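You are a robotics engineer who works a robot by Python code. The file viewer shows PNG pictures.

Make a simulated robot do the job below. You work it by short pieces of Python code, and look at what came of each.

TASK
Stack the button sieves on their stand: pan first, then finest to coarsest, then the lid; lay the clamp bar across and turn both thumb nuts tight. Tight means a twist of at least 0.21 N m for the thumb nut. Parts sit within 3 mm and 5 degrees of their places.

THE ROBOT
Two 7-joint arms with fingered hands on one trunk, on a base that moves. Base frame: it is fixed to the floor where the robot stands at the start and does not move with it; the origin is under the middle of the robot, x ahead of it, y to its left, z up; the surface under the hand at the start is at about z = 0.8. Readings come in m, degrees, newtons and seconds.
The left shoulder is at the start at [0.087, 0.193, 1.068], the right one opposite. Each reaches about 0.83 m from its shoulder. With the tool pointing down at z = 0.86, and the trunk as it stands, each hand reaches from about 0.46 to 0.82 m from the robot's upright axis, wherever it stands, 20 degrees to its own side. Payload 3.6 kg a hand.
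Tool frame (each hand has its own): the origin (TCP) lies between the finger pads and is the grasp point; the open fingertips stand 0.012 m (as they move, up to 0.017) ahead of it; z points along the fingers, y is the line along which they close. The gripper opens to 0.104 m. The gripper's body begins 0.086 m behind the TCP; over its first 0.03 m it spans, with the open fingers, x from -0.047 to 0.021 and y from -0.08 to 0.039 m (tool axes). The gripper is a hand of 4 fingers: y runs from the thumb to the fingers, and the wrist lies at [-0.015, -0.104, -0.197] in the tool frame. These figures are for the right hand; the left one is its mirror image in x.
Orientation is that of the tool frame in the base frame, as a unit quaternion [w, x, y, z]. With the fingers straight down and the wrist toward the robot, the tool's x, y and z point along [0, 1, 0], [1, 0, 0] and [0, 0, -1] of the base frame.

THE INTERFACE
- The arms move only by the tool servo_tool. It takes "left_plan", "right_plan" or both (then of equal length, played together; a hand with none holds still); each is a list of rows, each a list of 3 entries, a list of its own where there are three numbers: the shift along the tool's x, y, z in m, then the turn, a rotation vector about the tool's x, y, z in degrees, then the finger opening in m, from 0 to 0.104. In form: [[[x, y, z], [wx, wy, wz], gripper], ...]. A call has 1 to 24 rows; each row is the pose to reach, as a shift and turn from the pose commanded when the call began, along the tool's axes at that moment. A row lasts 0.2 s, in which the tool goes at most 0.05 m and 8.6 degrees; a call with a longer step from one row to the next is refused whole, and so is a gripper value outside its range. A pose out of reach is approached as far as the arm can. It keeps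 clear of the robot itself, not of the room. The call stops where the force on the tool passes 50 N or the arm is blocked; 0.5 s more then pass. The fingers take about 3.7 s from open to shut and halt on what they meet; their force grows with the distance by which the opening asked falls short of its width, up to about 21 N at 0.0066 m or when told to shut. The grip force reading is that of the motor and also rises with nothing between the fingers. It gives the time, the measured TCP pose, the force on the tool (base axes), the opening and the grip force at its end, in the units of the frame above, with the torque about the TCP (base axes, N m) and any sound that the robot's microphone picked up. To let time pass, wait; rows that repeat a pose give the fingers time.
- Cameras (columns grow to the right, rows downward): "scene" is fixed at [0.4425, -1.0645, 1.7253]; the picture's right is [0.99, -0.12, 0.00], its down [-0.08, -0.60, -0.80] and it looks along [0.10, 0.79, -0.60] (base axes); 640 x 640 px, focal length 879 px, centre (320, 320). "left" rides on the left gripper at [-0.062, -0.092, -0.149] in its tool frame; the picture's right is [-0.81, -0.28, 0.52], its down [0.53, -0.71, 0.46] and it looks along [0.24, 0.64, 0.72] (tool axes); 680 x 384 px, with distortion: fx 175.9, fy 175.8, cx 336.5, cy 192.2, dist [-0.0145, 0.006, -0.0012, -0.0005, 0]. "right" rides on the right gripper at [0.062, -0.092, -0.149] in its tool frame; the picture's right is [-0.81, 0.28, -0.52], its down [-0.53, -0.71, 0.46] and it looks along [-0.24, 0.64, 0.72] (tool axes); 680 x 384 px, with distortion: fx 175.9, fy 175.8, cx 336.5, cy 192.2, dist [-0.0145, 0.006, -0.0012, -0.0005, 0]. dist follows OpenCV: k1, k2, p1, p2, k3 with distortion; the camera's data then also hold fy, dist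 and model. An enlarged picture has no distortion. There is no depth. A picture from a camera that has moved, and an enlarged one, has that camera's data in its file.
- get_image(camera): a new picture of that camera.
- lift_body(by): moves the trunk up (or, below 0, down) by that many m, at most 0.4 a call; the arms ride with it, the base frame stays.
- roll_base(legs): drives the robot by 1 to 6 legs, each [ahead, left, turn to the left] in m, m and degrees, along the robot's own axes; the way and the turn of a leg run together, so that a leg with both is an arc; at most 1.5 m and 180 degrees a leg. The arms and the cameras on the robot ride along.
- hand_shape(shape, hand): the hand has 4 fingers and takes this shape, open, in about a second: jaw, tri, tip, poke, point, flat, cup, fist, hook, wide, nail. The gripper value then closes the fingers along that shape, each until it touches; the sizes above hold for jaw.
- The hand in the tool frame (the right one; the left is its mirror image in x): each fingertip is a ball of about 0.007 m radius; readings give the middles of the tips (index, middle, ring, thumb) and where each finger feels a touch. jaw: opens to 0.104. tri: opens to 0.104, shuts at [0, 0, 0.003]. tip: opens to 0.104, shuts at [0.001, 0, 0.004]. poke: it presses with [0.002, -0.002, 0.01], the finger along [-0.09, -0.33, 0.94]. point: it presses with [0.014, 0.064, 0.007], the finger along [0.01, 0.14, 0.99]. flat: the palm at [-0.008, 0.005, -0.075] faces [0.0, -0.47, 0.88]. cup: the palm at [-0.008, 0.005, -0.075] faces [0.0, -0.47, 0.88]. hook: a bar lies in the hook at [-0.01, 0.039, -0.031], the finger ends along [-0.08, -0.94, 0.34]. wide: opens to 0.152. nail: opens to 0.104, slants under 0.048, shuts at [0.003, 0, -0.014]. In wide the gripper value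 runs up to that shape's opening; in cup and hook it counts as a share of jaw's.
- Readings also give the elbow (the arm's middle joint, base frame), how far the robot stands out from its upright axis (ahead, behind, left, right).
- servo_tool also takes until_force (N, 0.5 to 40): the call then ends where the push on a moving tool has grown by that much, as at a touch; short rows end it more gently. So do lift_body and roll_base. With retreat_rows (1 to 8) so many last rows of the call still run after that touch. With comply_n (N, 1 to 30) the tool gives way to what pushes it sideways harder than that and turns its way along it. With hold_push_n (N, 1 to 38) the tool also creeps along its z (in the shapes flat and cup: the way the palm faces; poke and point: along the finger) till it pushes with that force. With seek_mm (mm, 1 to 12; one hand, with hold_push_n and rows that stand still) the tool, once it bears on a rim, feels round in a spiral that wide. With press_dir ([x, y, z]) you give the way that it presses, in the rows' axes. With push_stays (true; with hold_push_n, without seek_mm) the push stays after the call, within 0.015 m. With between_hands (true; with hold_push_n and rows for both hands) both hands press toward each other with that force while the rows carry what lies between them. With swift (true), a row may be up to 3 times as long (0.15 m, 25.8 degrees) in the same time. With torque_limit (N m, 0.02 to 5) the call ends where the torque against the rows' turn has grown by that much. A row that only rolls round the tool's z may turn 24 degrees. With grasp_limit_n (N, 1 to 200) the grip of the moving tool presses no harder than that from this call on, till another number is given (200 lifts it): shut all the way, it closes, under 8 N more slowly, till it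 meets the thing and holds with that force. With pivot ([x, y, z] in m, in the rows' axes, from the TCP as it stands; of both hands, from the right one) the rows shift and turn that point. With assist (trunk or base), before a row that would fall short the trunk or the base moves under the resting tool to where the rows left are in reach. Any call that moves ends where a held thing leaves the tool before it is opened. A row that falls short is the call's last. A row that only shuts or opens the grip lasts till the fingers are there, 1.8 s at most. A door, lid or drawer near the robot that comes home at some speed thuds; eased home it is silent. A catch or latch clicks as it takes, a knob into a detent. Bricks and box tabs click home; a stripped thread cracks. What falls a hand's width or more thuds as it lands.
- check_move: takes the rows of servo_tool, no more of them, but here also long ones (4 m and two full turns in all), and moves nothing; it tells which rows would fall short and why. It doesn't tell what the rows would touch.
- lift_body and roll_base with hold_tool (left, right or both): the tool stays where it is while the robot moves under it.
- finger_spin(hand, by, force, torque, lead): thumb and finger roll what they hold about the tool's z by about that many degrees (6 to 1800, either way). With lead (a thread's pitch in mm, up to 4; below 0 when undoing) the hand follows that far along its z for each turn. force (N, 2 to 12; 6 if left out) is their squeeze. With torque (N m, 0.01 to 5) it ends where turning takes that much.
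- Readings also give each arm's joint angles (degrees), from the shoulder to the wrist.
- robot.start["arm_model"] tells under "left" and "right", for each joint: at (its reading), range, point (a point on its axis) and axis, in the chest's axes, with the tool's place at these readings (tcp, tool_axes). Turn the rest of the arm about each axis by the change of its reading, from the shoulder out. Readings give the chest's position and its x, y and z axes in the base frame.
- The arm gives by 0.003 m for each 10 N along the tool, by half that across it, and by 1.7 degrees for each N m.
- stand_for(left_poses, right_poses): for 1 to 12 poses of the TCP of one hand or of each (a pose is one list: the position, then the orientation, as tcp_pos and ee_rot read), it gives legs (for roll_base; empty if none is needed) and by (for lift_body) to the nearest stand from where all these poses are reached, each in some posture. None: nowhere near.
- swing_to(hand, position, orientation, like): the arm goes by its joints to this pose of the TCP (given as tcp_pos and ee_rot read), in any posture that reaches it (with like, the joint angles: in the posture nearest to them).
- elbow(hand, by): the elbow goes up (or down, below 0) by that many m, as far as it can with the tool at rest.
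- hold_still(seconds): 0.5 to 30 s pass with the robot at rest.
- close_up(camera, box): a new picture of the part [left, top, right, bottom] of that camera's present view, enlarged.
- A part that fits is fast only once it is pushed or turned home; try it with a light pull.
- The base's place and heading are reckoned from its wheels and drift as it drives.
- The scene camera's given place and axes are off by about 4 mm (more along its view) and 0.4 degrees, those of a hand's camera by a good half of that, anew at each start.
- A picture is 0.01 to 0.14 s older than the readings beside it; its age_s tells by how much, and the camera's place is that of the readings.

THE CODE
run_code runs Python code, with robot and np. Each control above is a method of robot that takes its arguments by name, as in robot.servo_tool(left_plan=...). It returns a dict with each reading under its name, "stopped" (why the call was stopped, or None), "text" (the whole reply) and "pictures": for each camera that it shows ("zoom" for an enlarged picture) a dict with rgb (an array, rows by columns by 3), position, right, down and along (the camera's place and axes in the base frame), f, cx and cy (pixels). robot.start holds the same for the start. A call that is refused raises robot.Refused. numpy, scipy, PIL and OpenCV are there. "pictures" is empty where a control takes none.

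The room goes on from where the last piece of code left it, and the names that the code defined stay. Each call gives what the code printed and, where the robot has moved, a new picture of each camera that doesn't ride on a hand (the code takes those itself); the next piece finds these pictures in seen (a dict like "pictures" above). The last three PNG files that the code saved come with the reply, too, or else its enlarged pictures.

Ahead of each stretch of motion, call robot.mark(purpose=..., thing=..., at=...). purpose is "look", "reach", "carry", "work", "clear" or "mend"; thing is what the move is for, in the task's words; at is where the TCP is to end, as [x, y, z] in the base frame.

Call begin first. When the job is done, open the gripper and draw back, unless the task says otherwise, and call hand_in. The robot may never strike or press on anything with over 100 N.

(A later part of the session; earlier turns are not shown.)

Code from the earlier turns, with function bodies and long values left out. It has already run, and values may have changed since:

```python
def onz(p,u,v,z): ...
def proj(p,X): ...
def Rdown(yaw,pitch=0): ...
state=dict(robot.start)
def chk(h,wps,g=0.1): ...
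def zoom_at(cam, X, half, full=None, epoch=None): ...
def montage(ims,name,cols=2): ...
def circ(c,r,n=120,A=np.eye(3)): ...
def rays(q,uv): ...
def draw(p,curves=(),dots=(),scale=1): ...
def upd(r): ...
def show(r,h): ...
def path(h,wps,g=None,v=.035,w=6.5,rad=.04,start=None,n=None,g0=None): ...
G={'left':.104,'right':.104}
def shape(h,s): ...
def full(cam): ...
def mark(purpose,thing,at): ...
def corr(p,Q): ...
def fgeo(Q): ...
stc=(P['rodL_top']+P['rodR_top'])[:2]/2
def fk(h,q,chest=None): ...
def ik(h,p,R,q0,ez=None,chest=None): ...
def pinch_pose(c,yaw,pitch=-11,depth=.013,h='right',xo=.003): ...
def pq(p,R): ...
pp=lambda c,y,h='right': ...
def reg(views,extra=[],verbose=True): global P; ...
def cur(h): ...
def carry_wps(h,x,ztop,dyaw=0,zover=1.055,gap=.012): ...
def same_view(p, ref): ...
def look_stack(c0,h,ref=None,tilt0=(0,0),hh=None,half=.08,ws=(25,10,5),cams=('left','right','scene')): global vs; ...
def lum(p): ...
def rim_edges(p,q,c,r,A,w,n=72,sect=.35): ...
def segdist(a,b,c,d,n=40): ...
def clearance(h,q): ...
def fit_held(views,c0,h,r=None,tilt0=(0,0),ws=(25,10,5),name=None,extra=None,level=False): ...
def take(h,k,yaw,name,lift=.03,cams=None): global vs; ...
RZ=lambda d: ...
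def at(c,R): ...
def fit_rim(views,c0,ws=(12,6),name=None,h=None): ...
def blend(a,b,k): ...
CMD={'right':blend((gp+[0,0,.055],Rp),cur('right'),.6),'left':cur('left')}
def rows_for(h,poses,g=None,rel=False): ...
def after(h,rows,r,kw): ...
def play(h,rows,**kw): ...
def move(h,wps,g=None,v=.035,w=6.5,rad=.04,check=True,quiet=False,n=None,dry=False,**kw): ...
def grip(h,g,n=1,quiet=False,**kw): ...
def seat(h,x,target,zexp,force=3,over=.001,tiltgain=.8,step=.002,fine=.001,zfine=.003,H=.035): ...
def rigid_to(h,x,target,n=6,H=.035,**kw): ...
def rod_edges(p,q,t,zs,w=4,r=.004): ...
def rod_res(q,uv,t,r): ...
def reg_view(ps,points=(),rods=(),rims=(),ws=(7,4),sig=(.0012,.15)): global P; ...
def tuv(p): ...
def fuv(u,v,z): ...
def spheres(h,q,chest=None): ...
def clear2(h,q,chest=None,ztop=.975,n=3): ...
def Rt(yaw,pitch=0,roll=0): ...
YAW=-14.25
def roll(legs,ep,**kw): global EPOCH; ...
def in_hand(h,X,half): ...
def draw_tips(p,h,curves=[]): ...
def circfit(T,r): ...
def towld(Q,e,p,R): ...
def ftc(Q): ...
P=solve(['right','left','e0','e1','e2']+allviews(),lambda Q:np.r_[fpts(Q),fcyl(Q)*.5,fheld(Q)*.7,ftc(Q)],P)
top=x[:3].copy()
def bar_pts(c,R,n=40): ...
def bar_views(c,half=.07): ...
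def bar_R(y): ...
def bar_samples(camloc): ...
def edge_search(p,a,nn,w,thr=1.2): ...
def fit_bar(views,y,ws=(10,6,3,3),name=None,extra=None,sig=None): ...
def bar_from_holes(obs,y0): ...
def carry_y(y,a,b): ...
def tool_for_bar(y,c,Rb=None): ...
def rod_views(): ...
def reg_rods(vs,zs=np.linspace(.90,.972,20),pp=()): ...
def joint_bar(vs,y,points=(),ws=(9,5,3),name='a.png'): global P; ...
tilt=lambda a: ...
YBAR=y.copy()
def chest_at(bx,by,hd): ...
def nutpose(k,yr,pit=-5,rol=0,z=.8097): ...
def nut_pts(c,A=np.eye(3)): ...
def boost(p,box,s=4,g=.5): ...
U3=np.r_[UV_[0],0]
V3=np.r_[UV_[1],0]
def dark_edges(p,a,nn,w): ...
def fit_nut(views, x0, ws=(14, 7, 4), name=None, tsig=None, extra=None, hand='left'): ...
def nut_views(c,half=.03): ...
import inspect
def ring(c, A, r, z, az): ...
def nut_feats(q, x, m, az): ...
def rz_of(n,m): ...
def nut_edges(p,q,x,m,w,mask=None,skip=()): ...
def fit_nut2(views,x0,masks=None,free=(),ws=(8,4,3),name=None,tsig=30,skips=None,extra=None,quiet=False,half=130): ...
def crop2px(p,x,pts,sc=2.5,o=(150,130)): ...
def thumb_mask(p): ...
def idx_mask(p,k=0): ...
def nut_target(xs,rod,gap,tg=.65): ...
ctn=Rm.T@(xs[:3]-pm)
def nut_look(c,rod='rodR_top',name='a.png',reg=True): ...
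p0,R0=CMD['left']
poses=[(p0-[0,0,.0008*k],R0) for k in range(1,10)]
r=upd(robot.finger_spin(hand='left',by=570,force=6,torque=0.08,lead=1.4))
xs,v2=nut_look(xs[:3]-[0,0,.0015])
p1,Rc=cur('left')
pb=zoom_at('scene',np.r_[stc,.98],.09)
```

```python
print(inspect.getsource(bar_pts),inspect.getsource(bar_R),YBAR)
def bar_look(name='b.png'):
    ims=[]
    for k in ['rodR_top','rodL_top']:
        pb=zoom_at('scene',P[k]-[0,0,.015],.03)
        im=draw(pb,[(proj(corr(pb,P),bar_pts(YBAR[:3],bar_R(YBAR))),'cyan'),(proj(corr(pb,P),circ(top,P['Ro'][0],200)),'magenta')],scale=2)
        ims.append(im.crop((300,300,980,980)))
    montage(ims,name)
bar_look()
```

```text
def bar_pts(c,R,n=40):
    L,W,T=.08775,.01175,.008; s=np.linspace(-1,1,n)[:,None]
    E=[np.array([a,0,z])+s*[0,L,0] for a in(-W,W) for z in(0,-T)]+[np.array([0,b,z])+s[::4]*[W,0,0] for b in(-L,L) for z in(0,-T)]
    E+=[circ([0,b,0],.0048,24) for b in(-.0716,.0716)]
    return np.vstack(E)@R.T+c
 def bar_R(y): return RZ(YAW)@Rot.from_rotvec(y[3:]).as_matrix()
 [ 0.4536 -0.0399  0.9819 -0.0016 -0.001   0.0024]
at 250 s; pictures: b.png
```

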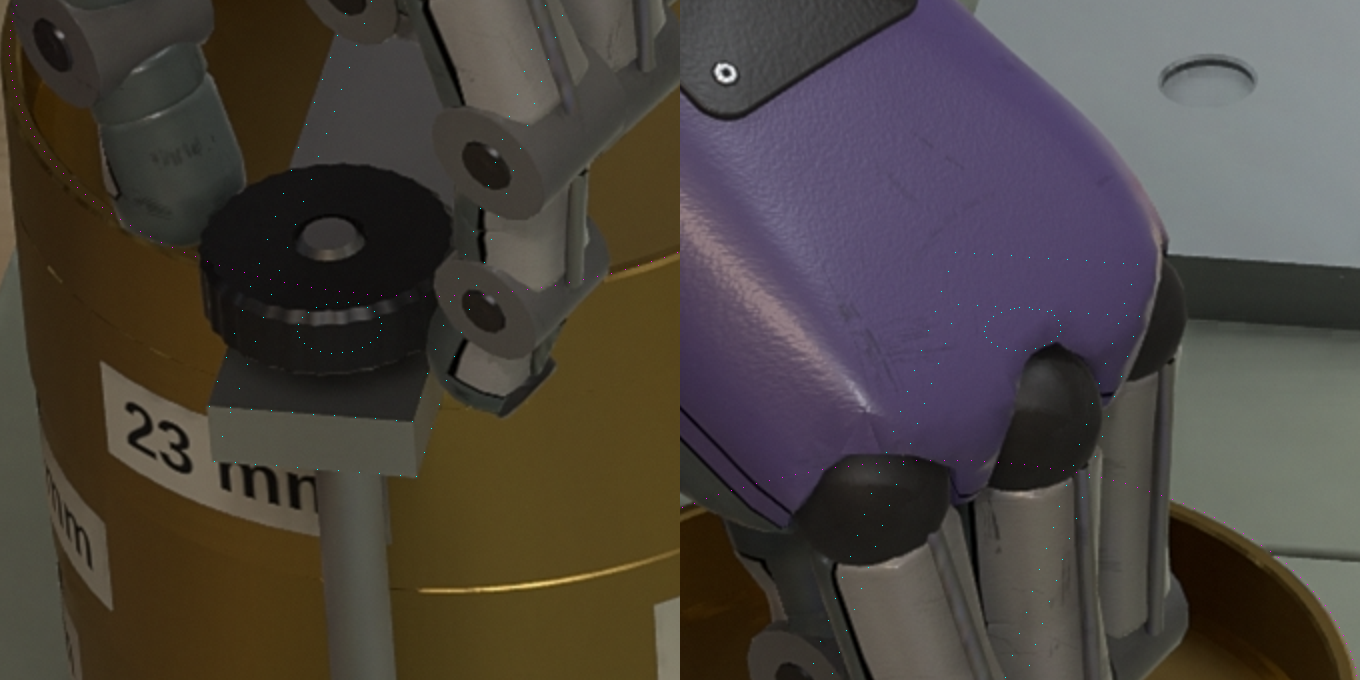

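```python
fL=full('left'); q=corr(fL,P)
im=draw(fL,[(proj(q,bar_pts(YBAR[:3],bar_R(YBAR))),'cyan')],scale=2); im.save('a.png')
pz=zoom_at('left',P['holeL'],.03,fL); q=corr(pz,P)
draw(pz,[(proj(q,bar_pts(YBAR[:3],bar_R(YBAR),120)),'cyan'),(proj(q,circ(top,P['Ro'][0],300)),'magenta'),(proj(q,circ(P['rodL_top'],.003,30)),'magenta')],scale=2).save('b.png')
```

```text
at 250 s; pictures: a.png, b.png
```

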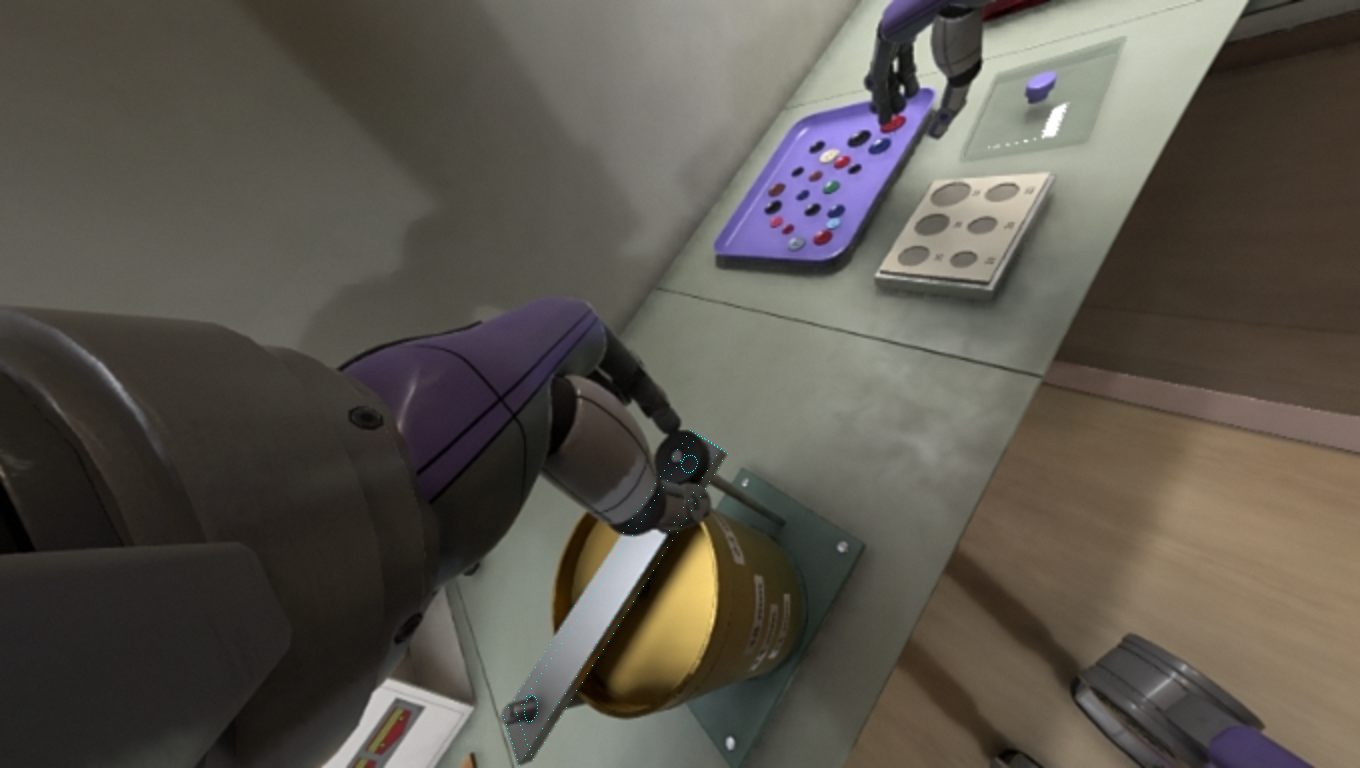

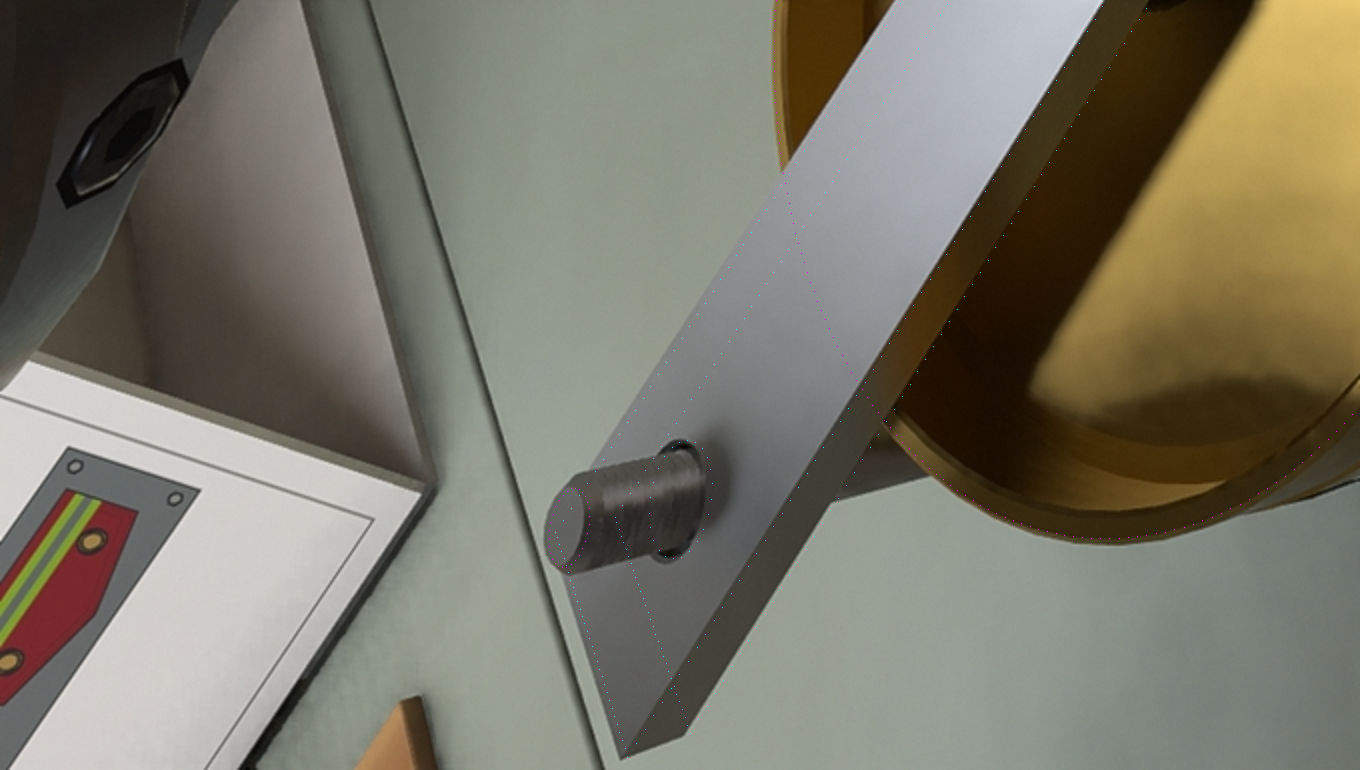

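```python
def far_look(name='b.png'):
    pz=zoom_at('left',P['holeL'],.03,full('left')); q=corr(pz,P)
    draw(pz,[(proj(q,bar_pts(YBAR[:3],bar_R(YBAR),120)),'cyan'),(proj(q,circ(top,P['Ro'][0],300)),'magenta'),(proj(q,circ(P['rodL_top'],.003,30)),'magenta')],scale=2).crop((400,250,1100,768)).save(name)
r=upd(robot.finger_spin(hand='left',by=75,force=8,torque=0.08,lead=1.7)); show(r,'left')
CMD['left']=cur('left'); G['left']=state['left_finger_gap']
xs,v2=nut_look(xs[:3]); p1,Rc=cur('left'); print(p1,Rc.T@(xs[:3]-p1))
far_look()
```

```text
stopped: None
  t: 260.7
  left_tcp_pos: [0.4397, -0.1079, 0.9947]
  left_ee_rot: [0.009, 0.923, 0.385, 0.001]
  left_contact_force: [-0.4, 0.5, 0.5]
  left_mean force: [0.33, -0.02, -0.05]
  left_torque: [-0.02, -0.03, -0.03]
  left_finger_gap: 0.0302
  left_grip_force: 0.1
  left_shape: tip
  left_fingertips: [[-0.0004, 0.0215, 0.0047], [0.0077, -0.0037, -0.0509], [0.0247, -0.0054, -0.0582], [-0.0001, -0.0265, 0.0034]]
  left_joint angles: [136.3, 37.1, -73.0, 135.9, 76.6, -93.4, 79.3]
  left_elbow: [0.5252, 0.2168, 1.1309]
  robot x, y, heading: [0.0578, 0.0473, -25.9]
  chest position: [0.1222, 0.0161, 1.08]
  fingers rolled: 77.0
  strokes: 4
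v_l_0.3283_-0.0845_1.1433 [-0.0003 -0.001  -0.0005  0.0005  0.0002  0.0004] +- [0.5 0.6 1.1 2.  2.4 2.2]
rms 0.3699231896083337 60
top [ 0.4359 -0.1094  0.9957] uv [ 0.0001 -0.072   0.9957] tilt [ 0.1 -0.4] {} scene off [-0.26 -0.34 -0.5 ] med res 0.34 [[('hole', 20), ('topfar', 17), ('chfar', 12), ('bot', 25), ('topnear', 4), ('chnear', 10)], [('hole', 11), ('topfar', 28), ('chfar', 6), ('bot', 27), ('topnear', 25), ('chnear', 28)]]
nut top - rod top mm [-0.2 -0.4 -0.5] tilt [ 0.1 -0.4]
[ 0.4385 -0.1089  0.9945] [-0.0025 -0.0015 -0.0007]
at 261 s; pictures: scene, a.png, b.png
```

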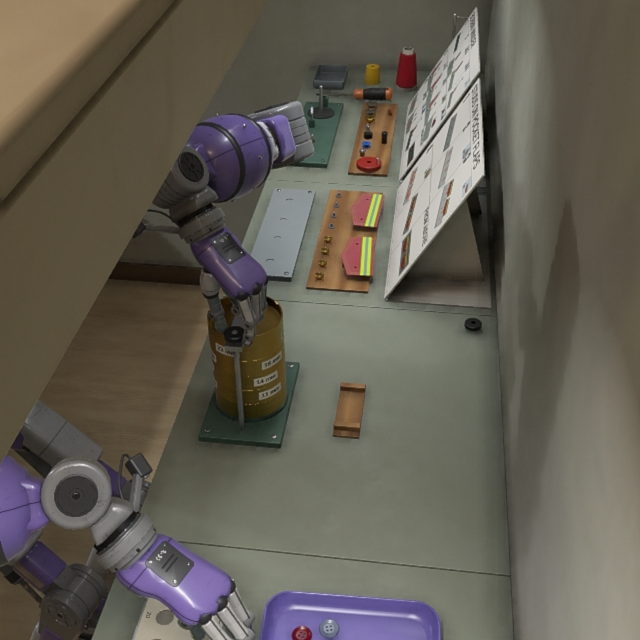

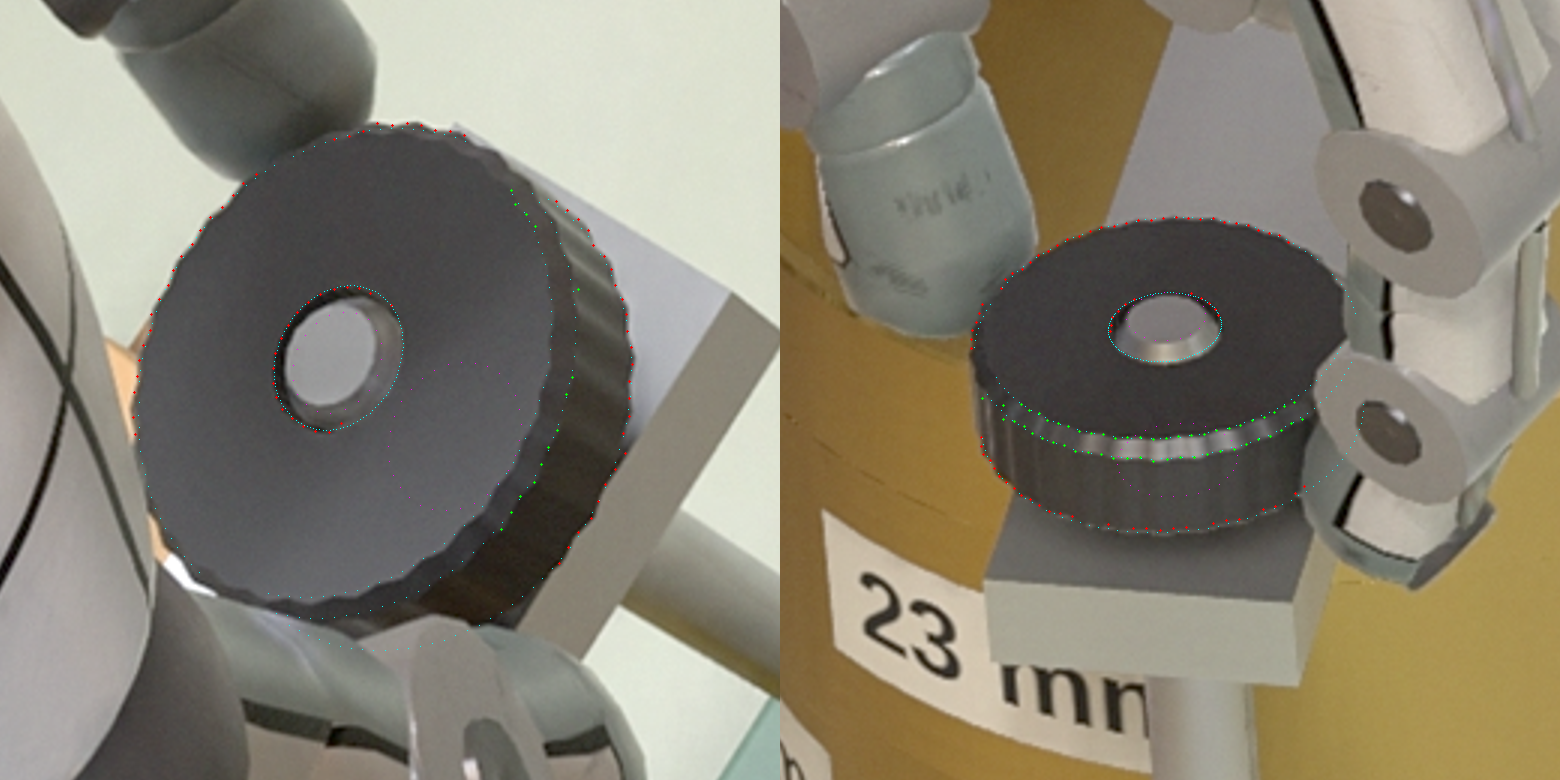

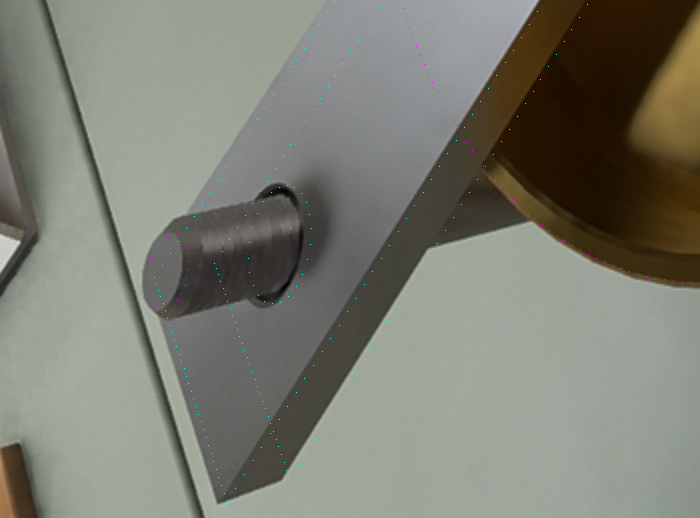

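```python
pm,Rm=cur('left')
tgt=np.r_[.4366,-.1094,.9946]
r=play('left',rows_for('left',[(tgt,Rm)],g=.032,rel=True)); print(cur('left')[0])
r=upd(robot.finger_spin(hand='left',by=150,force=8,torque=0.08,lead=1.5)); show(r,'left')
CMD['left']=cur('left'); G['left']=state['left_finger_gap']
xs,v2=nut_look(xs[:3]); p1,Rc=cur('left'); print(p1,Rc.T@(xs[:3]-p1))
far_look()
```

```text
measured - commanded mm [-0.7 -0.1  0.4] deg [0. 0. 0.]
[ 0.4359 -0.1095  0.995 ]
stopped: None
  t: 273.8
  left_tcp_pos: [0.4371, -0.1082, 0.9951]
  left_ee_rot: [0.009, 0.923, 0.385, 0.001]
  left_contact_force: [-0.8, -0.4, 0.2]
  left_mean force: [0.67, -0.72, 0.29]
  left_torque: [0.02, -0.01, -0.03]
  left_finger_gap: 0.0338
  left_grip_force: 0.2
  left_shape: tip
  left_fingertips: [[-0.0021, 0.0239, 0.004], [0.0084, -0.0041, -0.0502], [0.0247, -0.0056, -0.0579], [0.0015, -0.0251, 0.0029]]
  left_joint angles: [136.4, 36.7, -73.0, 136.0, 76.6, -93.5, 79.8]
  left_elbow: [0.5263, 0.215, 1.1329]
  robot x, y, heading: [0.0578, 0.0473, -25.9]
  chest position: [0.1222, 0.0161, 1.08]
  fingers rolled: 148.0
  strokes: 5
v_l_0.3271_-0.0856_1.1417 [-0.0001 -0.0007 -0.0006 -0.0001  0.0002  0.0006] +- [0.5 0.6 1.1 2.  2.4 2.2]
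rms 0.37890310163952656 60
top [ 0.4357 -0.1092  0.9945] uv [-0.0002 -0.0719  0.9945] tilt [-0. -0.] {} scene off [-0.12 -0.18 -0.22] med res 0.22 [[('hole', 25), ('topfar', 17), ('chfar', 10), ('bot', 25), ('topnear', 3), ('chnear', 12)], [('hole', 7), ('topfar', 25), ('chfar', 6), ('bot', 23), ('topnear', 23), ('chnear', 23)]]
nut top - rod top mm [-0.2 -0.1 -1.5] tilt [-0. -0.]
[ 0.4359 -0.1092  0.9949] [-0.0003 -0.0002  0.0007]
at 274 s; pictures: scene, a.png, b.png
```

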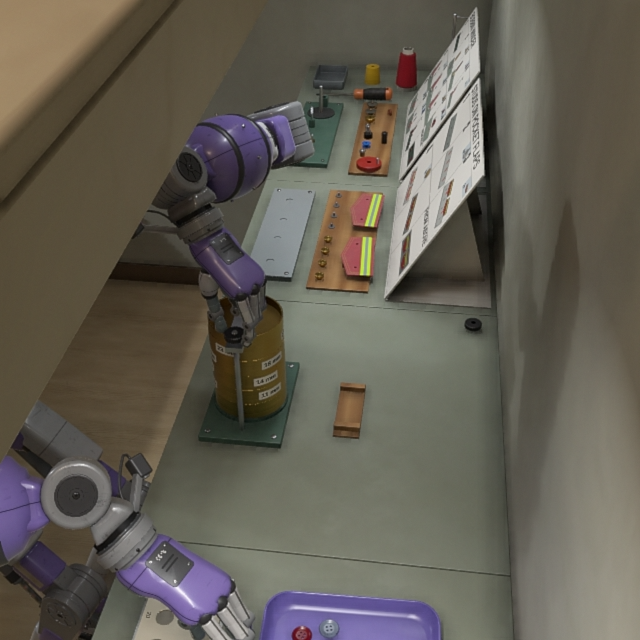

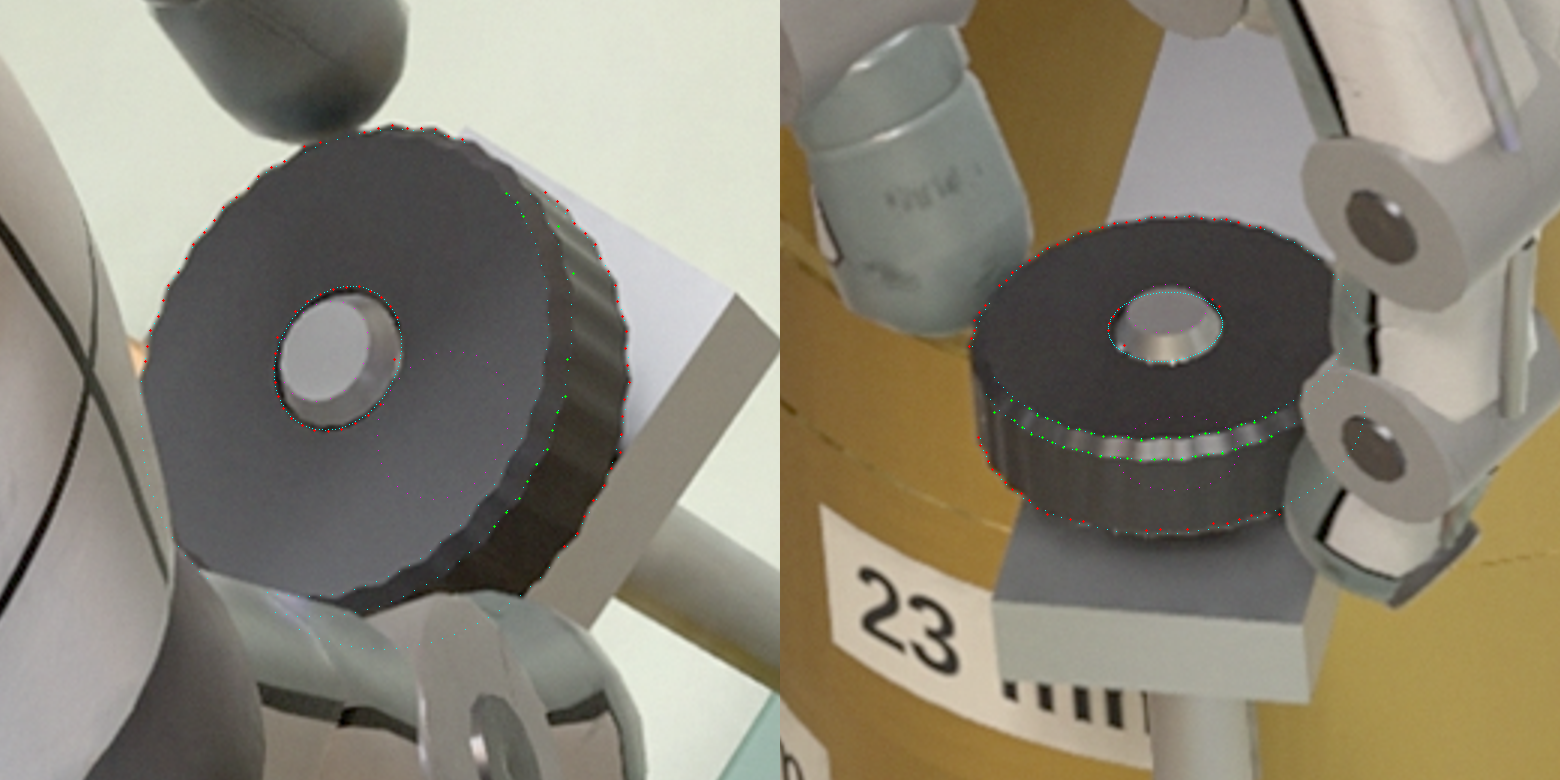

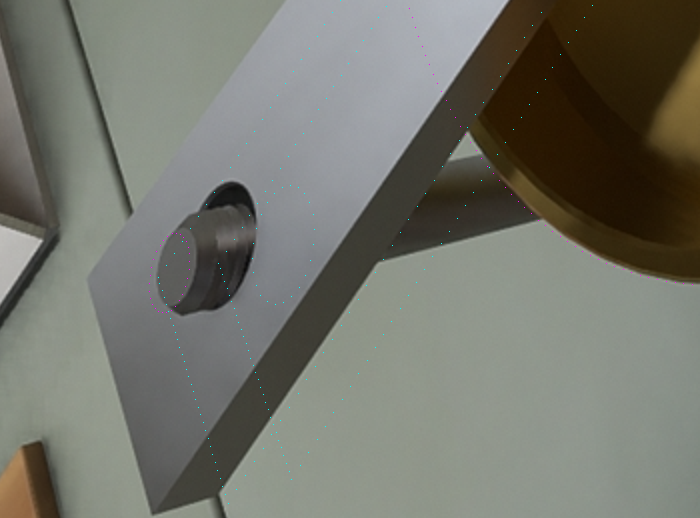

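```python
mark('mend','thumb nut',cur('left')[0])
r=upd(robot.finger_spin(hand='left',by=-120,force=6)); show(r,'left')
CMD['left']=cur('left'); G['left']=state['left_finger_gap']
xs,v2=nut_look(xs[:3]+[0,0,.0005]); p1,Rc=cur('left'); print(p1,Rc.T@(xs[:3]-p1))
far_look()
```

```text
stopped: None
  t: 284.7
  left_tcp_pos: [0.4374, -0.1083, 0.9948]
  left_ee_rot: [0.01, 0.923, 0.385, 0.001]
  left_contact_force: [0.4, 0.7, 0.6]
  left_mean force: [-0.18, -0.06, 0.02]
  left_torque: [0.04, 0.02, 0.01]
  left_finger_gap: 0.0311
  left_grip_force: 0.0
  left_shape: tip
  left_fingertips: [[-0.0068, 0.0213, 0.0037], [0.0082, -0.0027, -0.0501], [0.0247, -0.0056, -0.0579], [0.0067, -0.0229, 0.0031]]
  left_joint angles: [136.4, 36.7, -73.1, 135.9, 76.5, -93.5, 79.8]
  left_elbow: [0.5263, 0.215, 1.1329]
  robot x, y, heading: [0.0578, 0.0473, -25.9]
  chest position: [0.1222, 0.0161, 1.08]
  fingers rolled: -119.0
  strokes: 4
v_l_0.3273_-0.0857_1.1415 [-0.0002 -0.0008 -0.0007  0.0001  0.0003  0.0006] +- [0.5 0.6 1.1 2.  2.4 2.2]
rms 0.42286957064329217 61
top [ 0.4357 -0.1093  0.9951] uv [-0.0002 -0.0719  0.9951] tilt [-0.1 -0.3] {} scene off [-0.15 -0.18 -0.24] med res 0.24 [[('hole', 20), ('topfar', 15), ('chfar', 13), ('bot', 24), ('topnear', 3), ('chnear', 12)], [('hole', 9), ('topfar', 20), ('chfar', 6), ('bot', 25), ('topnear', 18), ('chnear', 17)]]
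nut top - rod top mm [-0.3 -0.2 -0.8] tilt [-0.1 -0.3]
[ 0.4362 -0.1093  0.9946] [-0.0005 -0.0004 -0.0003]
at 285 s; pictures: scene, a.png, b.png
```

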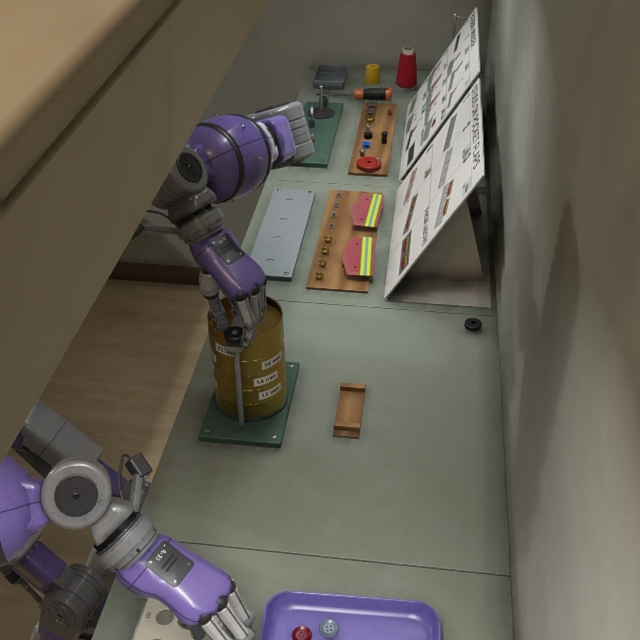

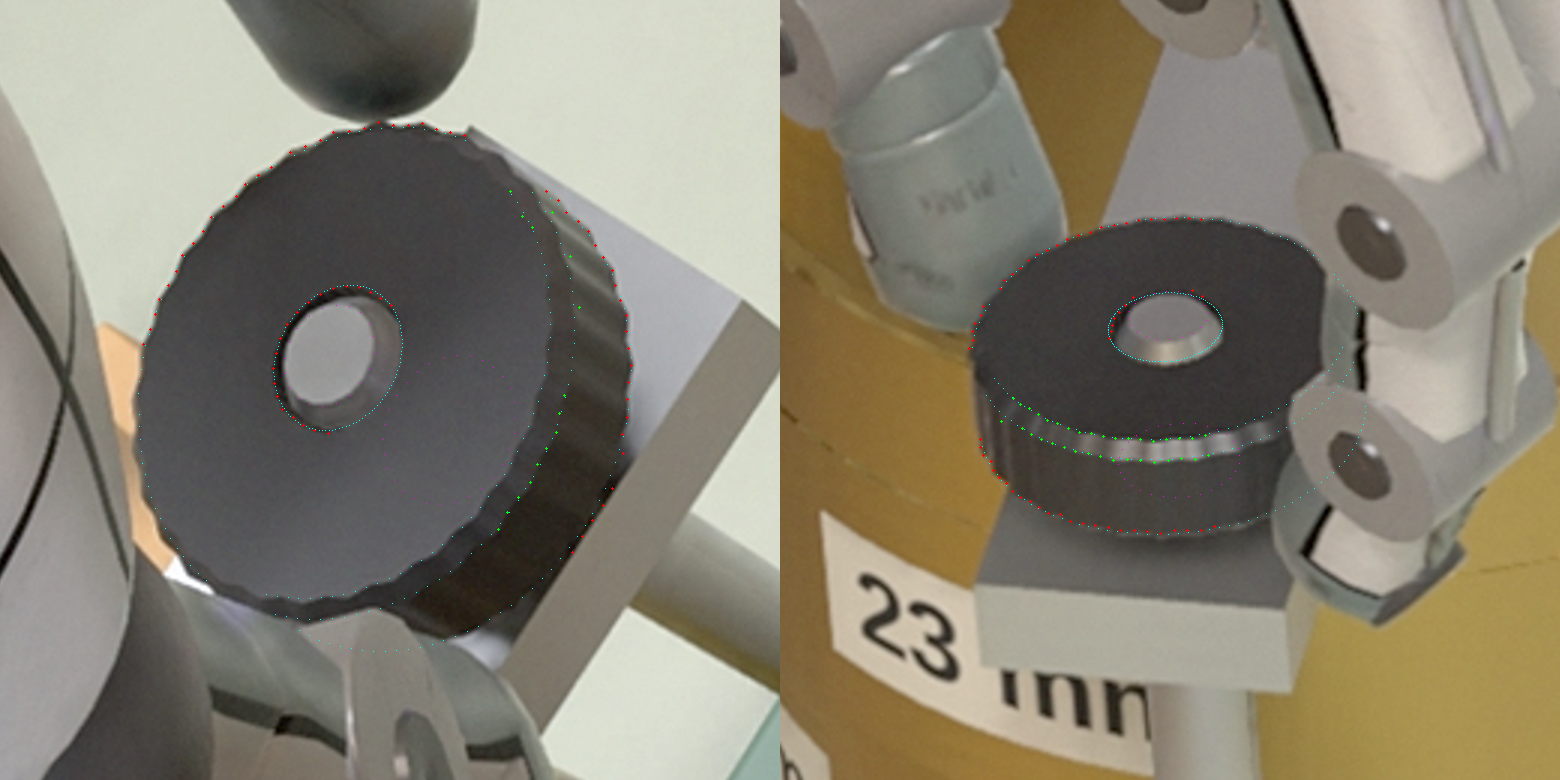

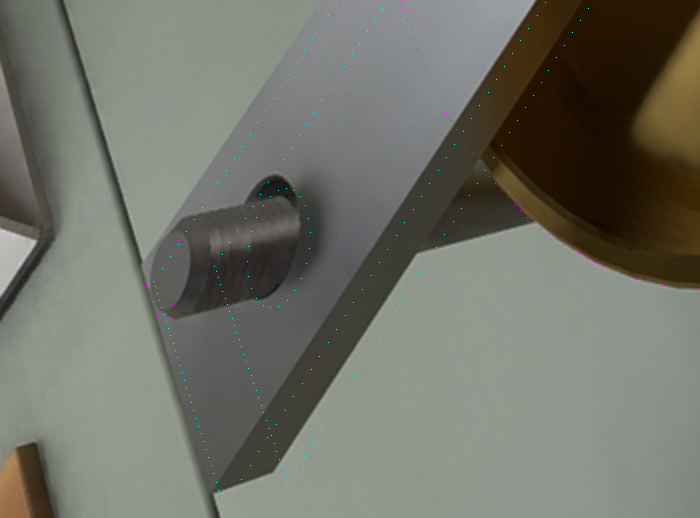

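```python
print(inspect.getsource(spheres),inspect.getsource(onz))
XR_touch=xs.copy()
ps=zoom_at('scene',P['nut1']+[0,.02,0],.04); q=corr(ps,P)
x1,_,o1=fit_nut2([ps],np.r_[P['nut1'][:2],.8123,0,0],tsig=.2,name='a.png',ws=(6,4,3),half=90)
uv=proj(q,x1[:3]+o1); o,d=rays(q,uv); n1=(o+d*((.8123-o[2])/d[:,2]))[0]; print(n1,tuv(n1),tuv(P['nut1']))
pe=zoom_at('scene',fuv(.33,.29,.86),.10); q=corr(pe,P)
cs=[(proj(q,np.array([fuv(u,.30,.7995) for u in np.linspace(.18,.387,100)])),'cyan'),(proj(q,np.array([fuv(.387,v,.7995) for v in np.linspace(.1,.4,100)])),'magenta'),(proj(q,np.array([fuv(.35,.30,z) for z in np.linspace(.8,1.0,21)])),'red')]
draw(pe,cs,scale=2).save('b.png')
```

```text
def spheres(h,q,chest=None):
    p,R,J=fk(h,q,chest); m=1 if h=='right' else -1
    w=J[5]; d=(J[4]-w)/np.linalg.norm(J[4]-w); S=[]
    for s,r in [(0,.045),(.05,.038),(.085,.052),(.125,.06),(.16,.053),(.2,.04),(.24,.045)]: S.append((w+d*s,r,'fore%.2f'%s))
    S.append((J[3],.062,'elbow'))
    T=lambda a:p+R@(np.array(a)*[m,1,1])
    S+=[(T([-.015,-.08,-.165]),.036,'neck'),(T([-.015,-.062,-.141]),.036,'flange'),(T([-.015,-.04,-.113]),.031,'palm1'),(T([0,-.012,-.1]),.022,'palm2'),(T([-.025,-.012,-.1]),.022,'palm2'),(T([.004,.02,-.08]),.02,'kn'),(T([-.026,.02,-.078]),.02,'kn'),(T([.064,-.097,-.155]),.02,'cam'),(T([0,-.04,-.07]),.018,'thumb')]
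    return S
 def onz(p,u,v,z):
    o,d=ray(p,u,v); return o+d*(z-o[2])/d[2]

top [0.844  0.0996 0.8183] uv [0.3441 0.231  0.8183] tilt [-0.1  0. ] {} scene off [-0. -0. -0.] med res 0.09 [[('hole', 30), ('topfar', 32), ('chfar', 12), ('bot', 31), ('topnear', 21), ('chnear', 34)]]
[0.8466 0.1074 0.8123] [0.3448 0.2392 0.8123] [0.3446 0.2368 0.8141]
at 285 s; pictures: a.png, b.png
```

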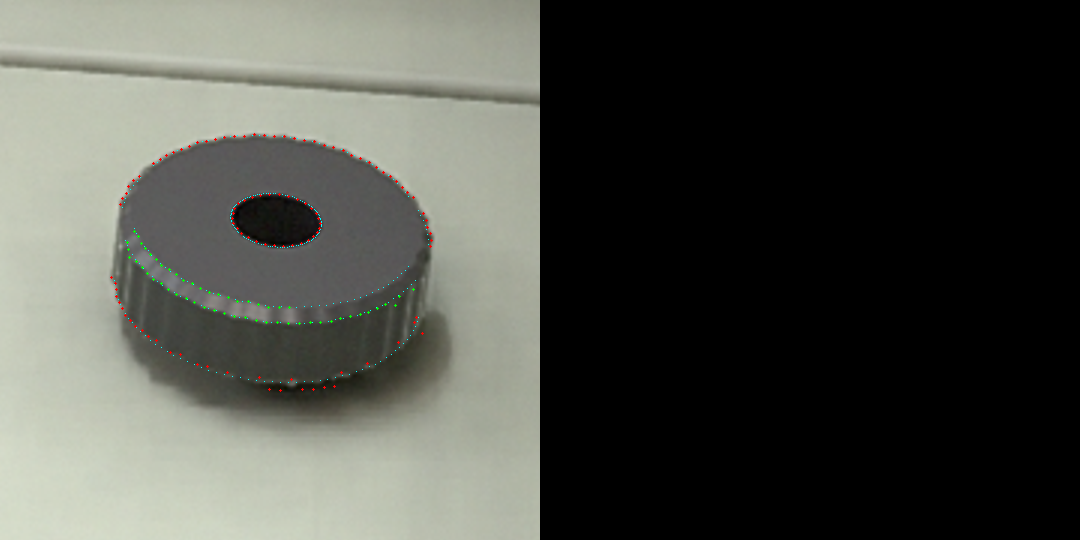

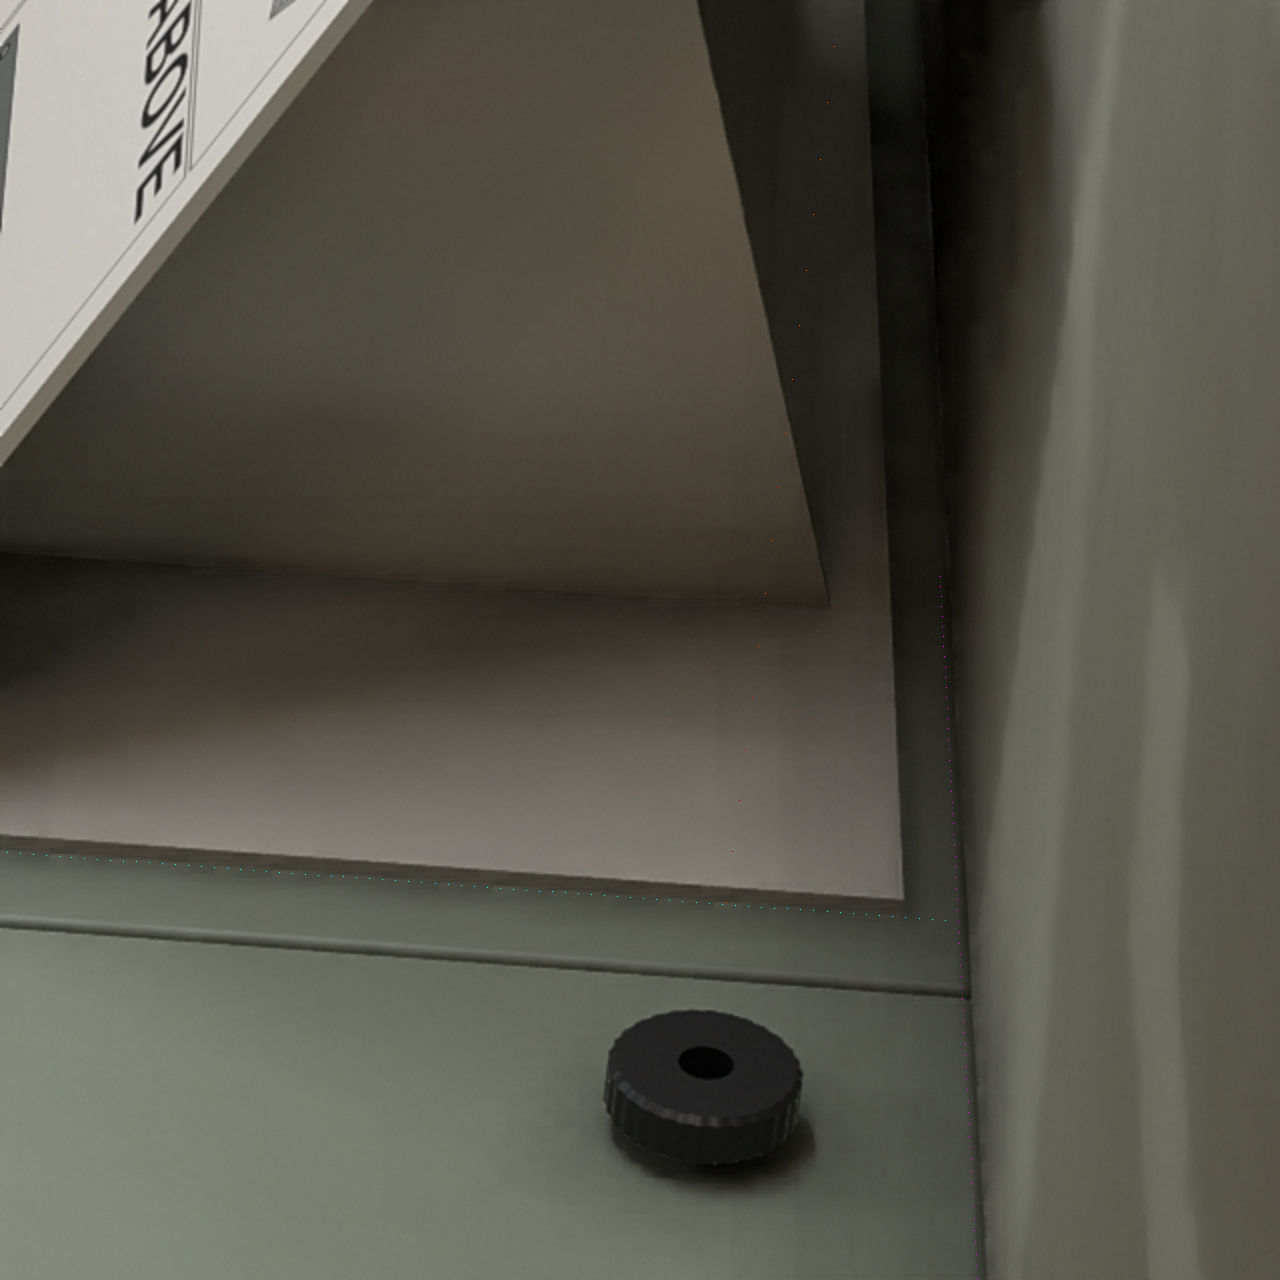

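```python
P['nut1']=n1.copy()
Rn=Rt(YAW+47,-1.5); gp1=np.array([.8478,.1074,.8126])
p0,R0=cur('left'); CMD['left']=cur('left')
wps=[(p0+[0,0,.04],R0),(p0+[.12,.05,.055],Rdown(-20)),(gp1-U3*.07-V3*.035+[0,0,.10],Rt(YAW+40,-3)),(gp1-U3*.008-V3*.006+[0,0,.034],Rn),(gp1-U3*.001+[0,0,.018],Rn)]
poses=path('left',wps,v=.032,w=7.3,rad=.03,start=CMD['left']); print(len(poses))
q=np.array(state['left_joint angles'])
for p,R in poses+[(gp1,Rn)]:
    q,e,el=ik('left',p,R,q); S=spheres('left',q)
    print(p.round(3),q,e,el,clear2('left',q,ztop=.982,n=1),max((round(tuv(c)[0]+r,3),n) for c,r,n in S),max((round(tuv(c)[1]+r,3),n) for c,r,n in S if tuv(c)[0]>.15 or n=='kn'))
move('left',wps,v=.032,w=7.3,rad=.03,dry=True)
print(chk('left',wps+[(gp1,Rn)],.04))
```

```text
21
[ 0.436 -0.109  1.005] [137.  37. -72. 135.  78. -93.  79.] 0.0 [0.525 0.216 1.137] [(0.068, 'thumb', 'rodR')] (np.float64(0.068), 'elbow') (np.float64(-0.038), 'kn')
[ 0.438 -0.109  1.024] [139.  36. -70. 133.  81. -94.  77.] 0.0 [0.523 0.216 1.147] [(0.086, 'thumb', 'rodR')] (np.float64(0.067), 'elbow') (np.float64(-0.041), 'kn')
[ 0.456 -0.101  1.037] [140.  38. -70. 130.  82. -96.  77.] 0.0 [0.521 0.224 1.151] [(0.095, 'thumb', 'rodR')] (np.float64(0.068), 'kn') (np.float64(-0.023), 'kn')
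[ 0.484 -0.09   1.041] [141.  40. -71. 128.  81. -98.  77.] 0.0 [0.519 0.237 1.15 ] [(0.104, 'thumb', 'rodR')] (np.float64(0.087), 'kn') (np.float64(-0.004), 'kn')
[ 0.512 -0.078  1.044] [141.  42. -72. 125.  80. -99.  77.] 0.0 [0.517 0.247 1.149] [(0.113, 'thumb', 'rodR')] (np.float64(0.109), 'kn') (np.float64(0.016), 'kn')
[ 0.539 -0.066  1.047] [ 141.   43.  -73.  121.   78. -101.   77.] 0.0 [0.516 0.255 1.148] [(0.117, 'thumb', 'stack')] (np.float64(0.134), 'kn') (np.float64(0.035), 'kn')
[ 0.565 -0.053  1.042] [ 140.   45.  -74.  119.   76. -102.   77.] 0.0 [0.515 0.263 1.143] [(0.113, 'thumb', 'stack')] (np.float64(0.152), 'kn') (np.float64(0.058), 'kn')
[ 0.587 -0.038  1.03 ] [ 139.   47.  -76.  118.   73. -102.   78.] 0.0 [0.514 0.274 1.133] [(0.106, 'thumb', 'stack')] (np.float64(0.168), 'kn') (np.float64(0.078), 'kn')
[ 0.61  -0.022  1.016] [ 137.   50.  -78.  117.   70. -101.   79.] 0.0 [0.512 0.284 1.125] [(0.1, 'thumb', 'stack')] (np.float64(0.188), 'kn') (np.float64(0.105), 'kn')
[ 0.632 -0.007  1.001] [ 136.   52.  -79.  116.   67. -101.   80.] 0.0 [0.51  0.293 1.118] [(0.107, 'thumb', 'stack')] (np.float64(0.202), 'kn') (np.float64(0.127), 'kn')
[0.654 0.009 0.987] [ 134.   53.  -81.  113.   64. -100.   81.] 0.0 [0.509 0.299 1.11 ] [(0.115, 'thumb', 'stack')] (np.float64(0.222), 'kn') (np.float64(0.147), 'kn')
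[0.676 0.024 0.973] [133.  54. -82. 111.  61. -99.  82.] 0.0 [0.508 0.304 1.103] [(0.13, 'thumb', 'stack')] (np.float64(0.237), 'kn') (np.float64(0.165), 'kn')
[0.698 0.04  0.959] [131.  55. -84. 107.  58. -98.  83.] 0.0 [0.507 0.307 1.097] [(0.138, 'fore0.09', 'rodL')] (np.float64(0.257), 'kn') (np.float64(0.193), 'kn')
[0.721 0.055 0.945] [130.  55. -85. 103.  56. -97.  84.] 0.0 [0.508 0.307 1.091] [(0.142, 'fore0.09', 'rodL')] (np.float64(0.273), 'kn') (np.float64(0.212), 'kn')
[0.743 0.071 0.931] [129.  55. -86.  99.  54. -96.  86.] 0.0 [0.509 0.306 1.086] [(0.148, 'fore0.09', 'rodL')] (np.float64(0.288), 'kn') (np.float64(0.232), 'kn')
[0.765 0.085 0.916] [127.  54. -87.  93.  52. -94.  87.] 0.0 [0.511 0.301 1.081] [(0.153, 'fore0.09', 'rodL')] (np.float64(0.307), 'kn') (np.float64(0.253), 'kn')
[0.787 0.093 0.897] [125.  52. -88.  87.  51. -91.  87.] 0.0 [0.515 0.292 1.074] [(0.153, 'fore0.12', 'rodL')] (np.float64(0.325), 'kn') (np.float64(0.261), 'kn')
[0.808 0.098 0.876] [123.  49. -88.  80.  50. -88.  86.] 0.0 [0.519 0.279 1.066] [(0.153, 'fore0.12', 'rodL')] (np.float64(0.345), 'kn') (np.float64(0.265), 'kn')
[0.83  0.102 0.855] [121.  46. -88.  71.  50. -84.  85.] 0.0 [0.524 0.262 1.056] [(0.16, 'fore0.12', 'rodL')] (np.float64(0.365), 'kn') (np.float64(0.278), 'kn')
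[0.842 0.105 0.839] [120.  44. -89.  66.  49. -82.  84.] 0.0 [0.526 0.251 1.05 ] [(0.162, 'fore0.12', 'rodL')] (np.float64(0.376), 'kn') (np.float64(0.293), 'fore0.12')
[0.847 0.108 0.831] [119.  43. -89.  64.  49. -80.  84.] 0.0 [0.527 0.248 1.046] [(0.161, 'fore0.12', 'rodL')] (np.float64(0.381), 'kn') (np.float64(0.291), 'fore0.12')
[0.848 0.107 0.813] [117.  43. -89.  62.  49. -78.  85.] 0.0 [0.527 0.245 1.038] [(0.161, 'elbow', 'rodL')] (np.float64(0.381), 'kn') (np.float64(0.297), 'fore0.12')
21 every row is in reach
every row is in reach
left fingertips at the last pose, as now bent (base frame): [[0.868, 0.119, 0.81], [0.838, 0.117, 0.863], [0.826, 0.129, 0.871], [0.823, 0.106, 0.81]]
at 285 s; pictures: scene
```

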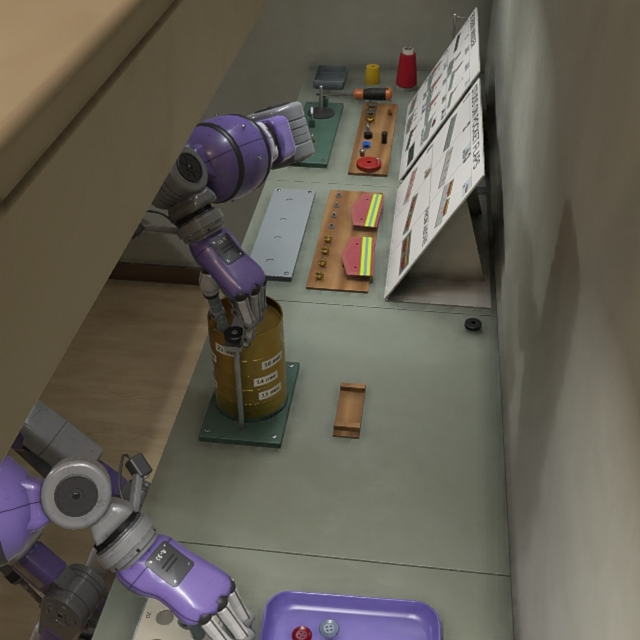

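```python
p0,R0=CMD['left']
mark('clear','thumb nut',p0+[0,0,.03])
r=move('left',[(p0+[0,0,.028],R0)],g=.038,n=3,quiet=True)
print(state['left_fingertips'])
if abs(state['left_fingertips'][0][0])>.003:
    shape('left','tip'); print('reshaped',state['left_fingertips'])
mark('reach','thumb nut',gp1)
wps[0]=(p0+[0.03,0.012,.045],Rdown(-39))
r=move('left',wps,g=.038,v=.032,w=7.3,rad=.03,n=22)
p1,Rc=cur('left'); print(p1)
vs=nut_views(P['nut1']+[0,0,.012],.05)
montage([draw_tips(p,'left',[(proj(corr(p,P),nut_pts(P['nut1'])),'cyan')]) for p in vs],'a.png')
```

```text
measured - commanded mm [ 0.1 -2.3  0.1] deg [-0. -0. -0.]
[[-0.0004, 0.0259, 0.0044], [0.0089, -0.004, -0.047], [0.0243, -0.0076, -0.0562], [0.0002, -0.0269, 0.0029]]
  measured - commanded mm [-1.5  2.   0. ] deg [ 0.37  0.08 -0.13]
stopped: None
  t: 290.6
  left_tcp_pos: [0.8443, 0.1147, 0.8308]
  left_ee_rot: [0.004, 0.476, 0.88, 0.014]
  left_contact_force: [0.1, -1.0, -0.7]
  left_torque: [-0.04, -0.01, 0.02]
  left_finger_gap: 0.0364
  left_grip_force: 0.1
  left_shape: tip
  left_fingertips: [[-0.0004, 0.0259, 0.0044], [0.0089, -0.004, -0.047], [0.0243, -0.0076, -0.0562], [0.0002, -0.0269, 0.0029]]
  left_joint angles: [119.8, 45.0, -89.8, 65.7, 49.7, -80.8, 84.5]
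  left_elbow: [0.5274, 0.2546, 1.0485]
  left joints allow a turn about the tool's z of: [100.0, -40.0]
  robot x, y, heading: [0.0578, 0.0473, -25.9]
  chest position: [0.1232, 0.0156, 1.0776]
[0.8453 0.1097 0.8306]
at 291 s; pictures: scene, a.png
```

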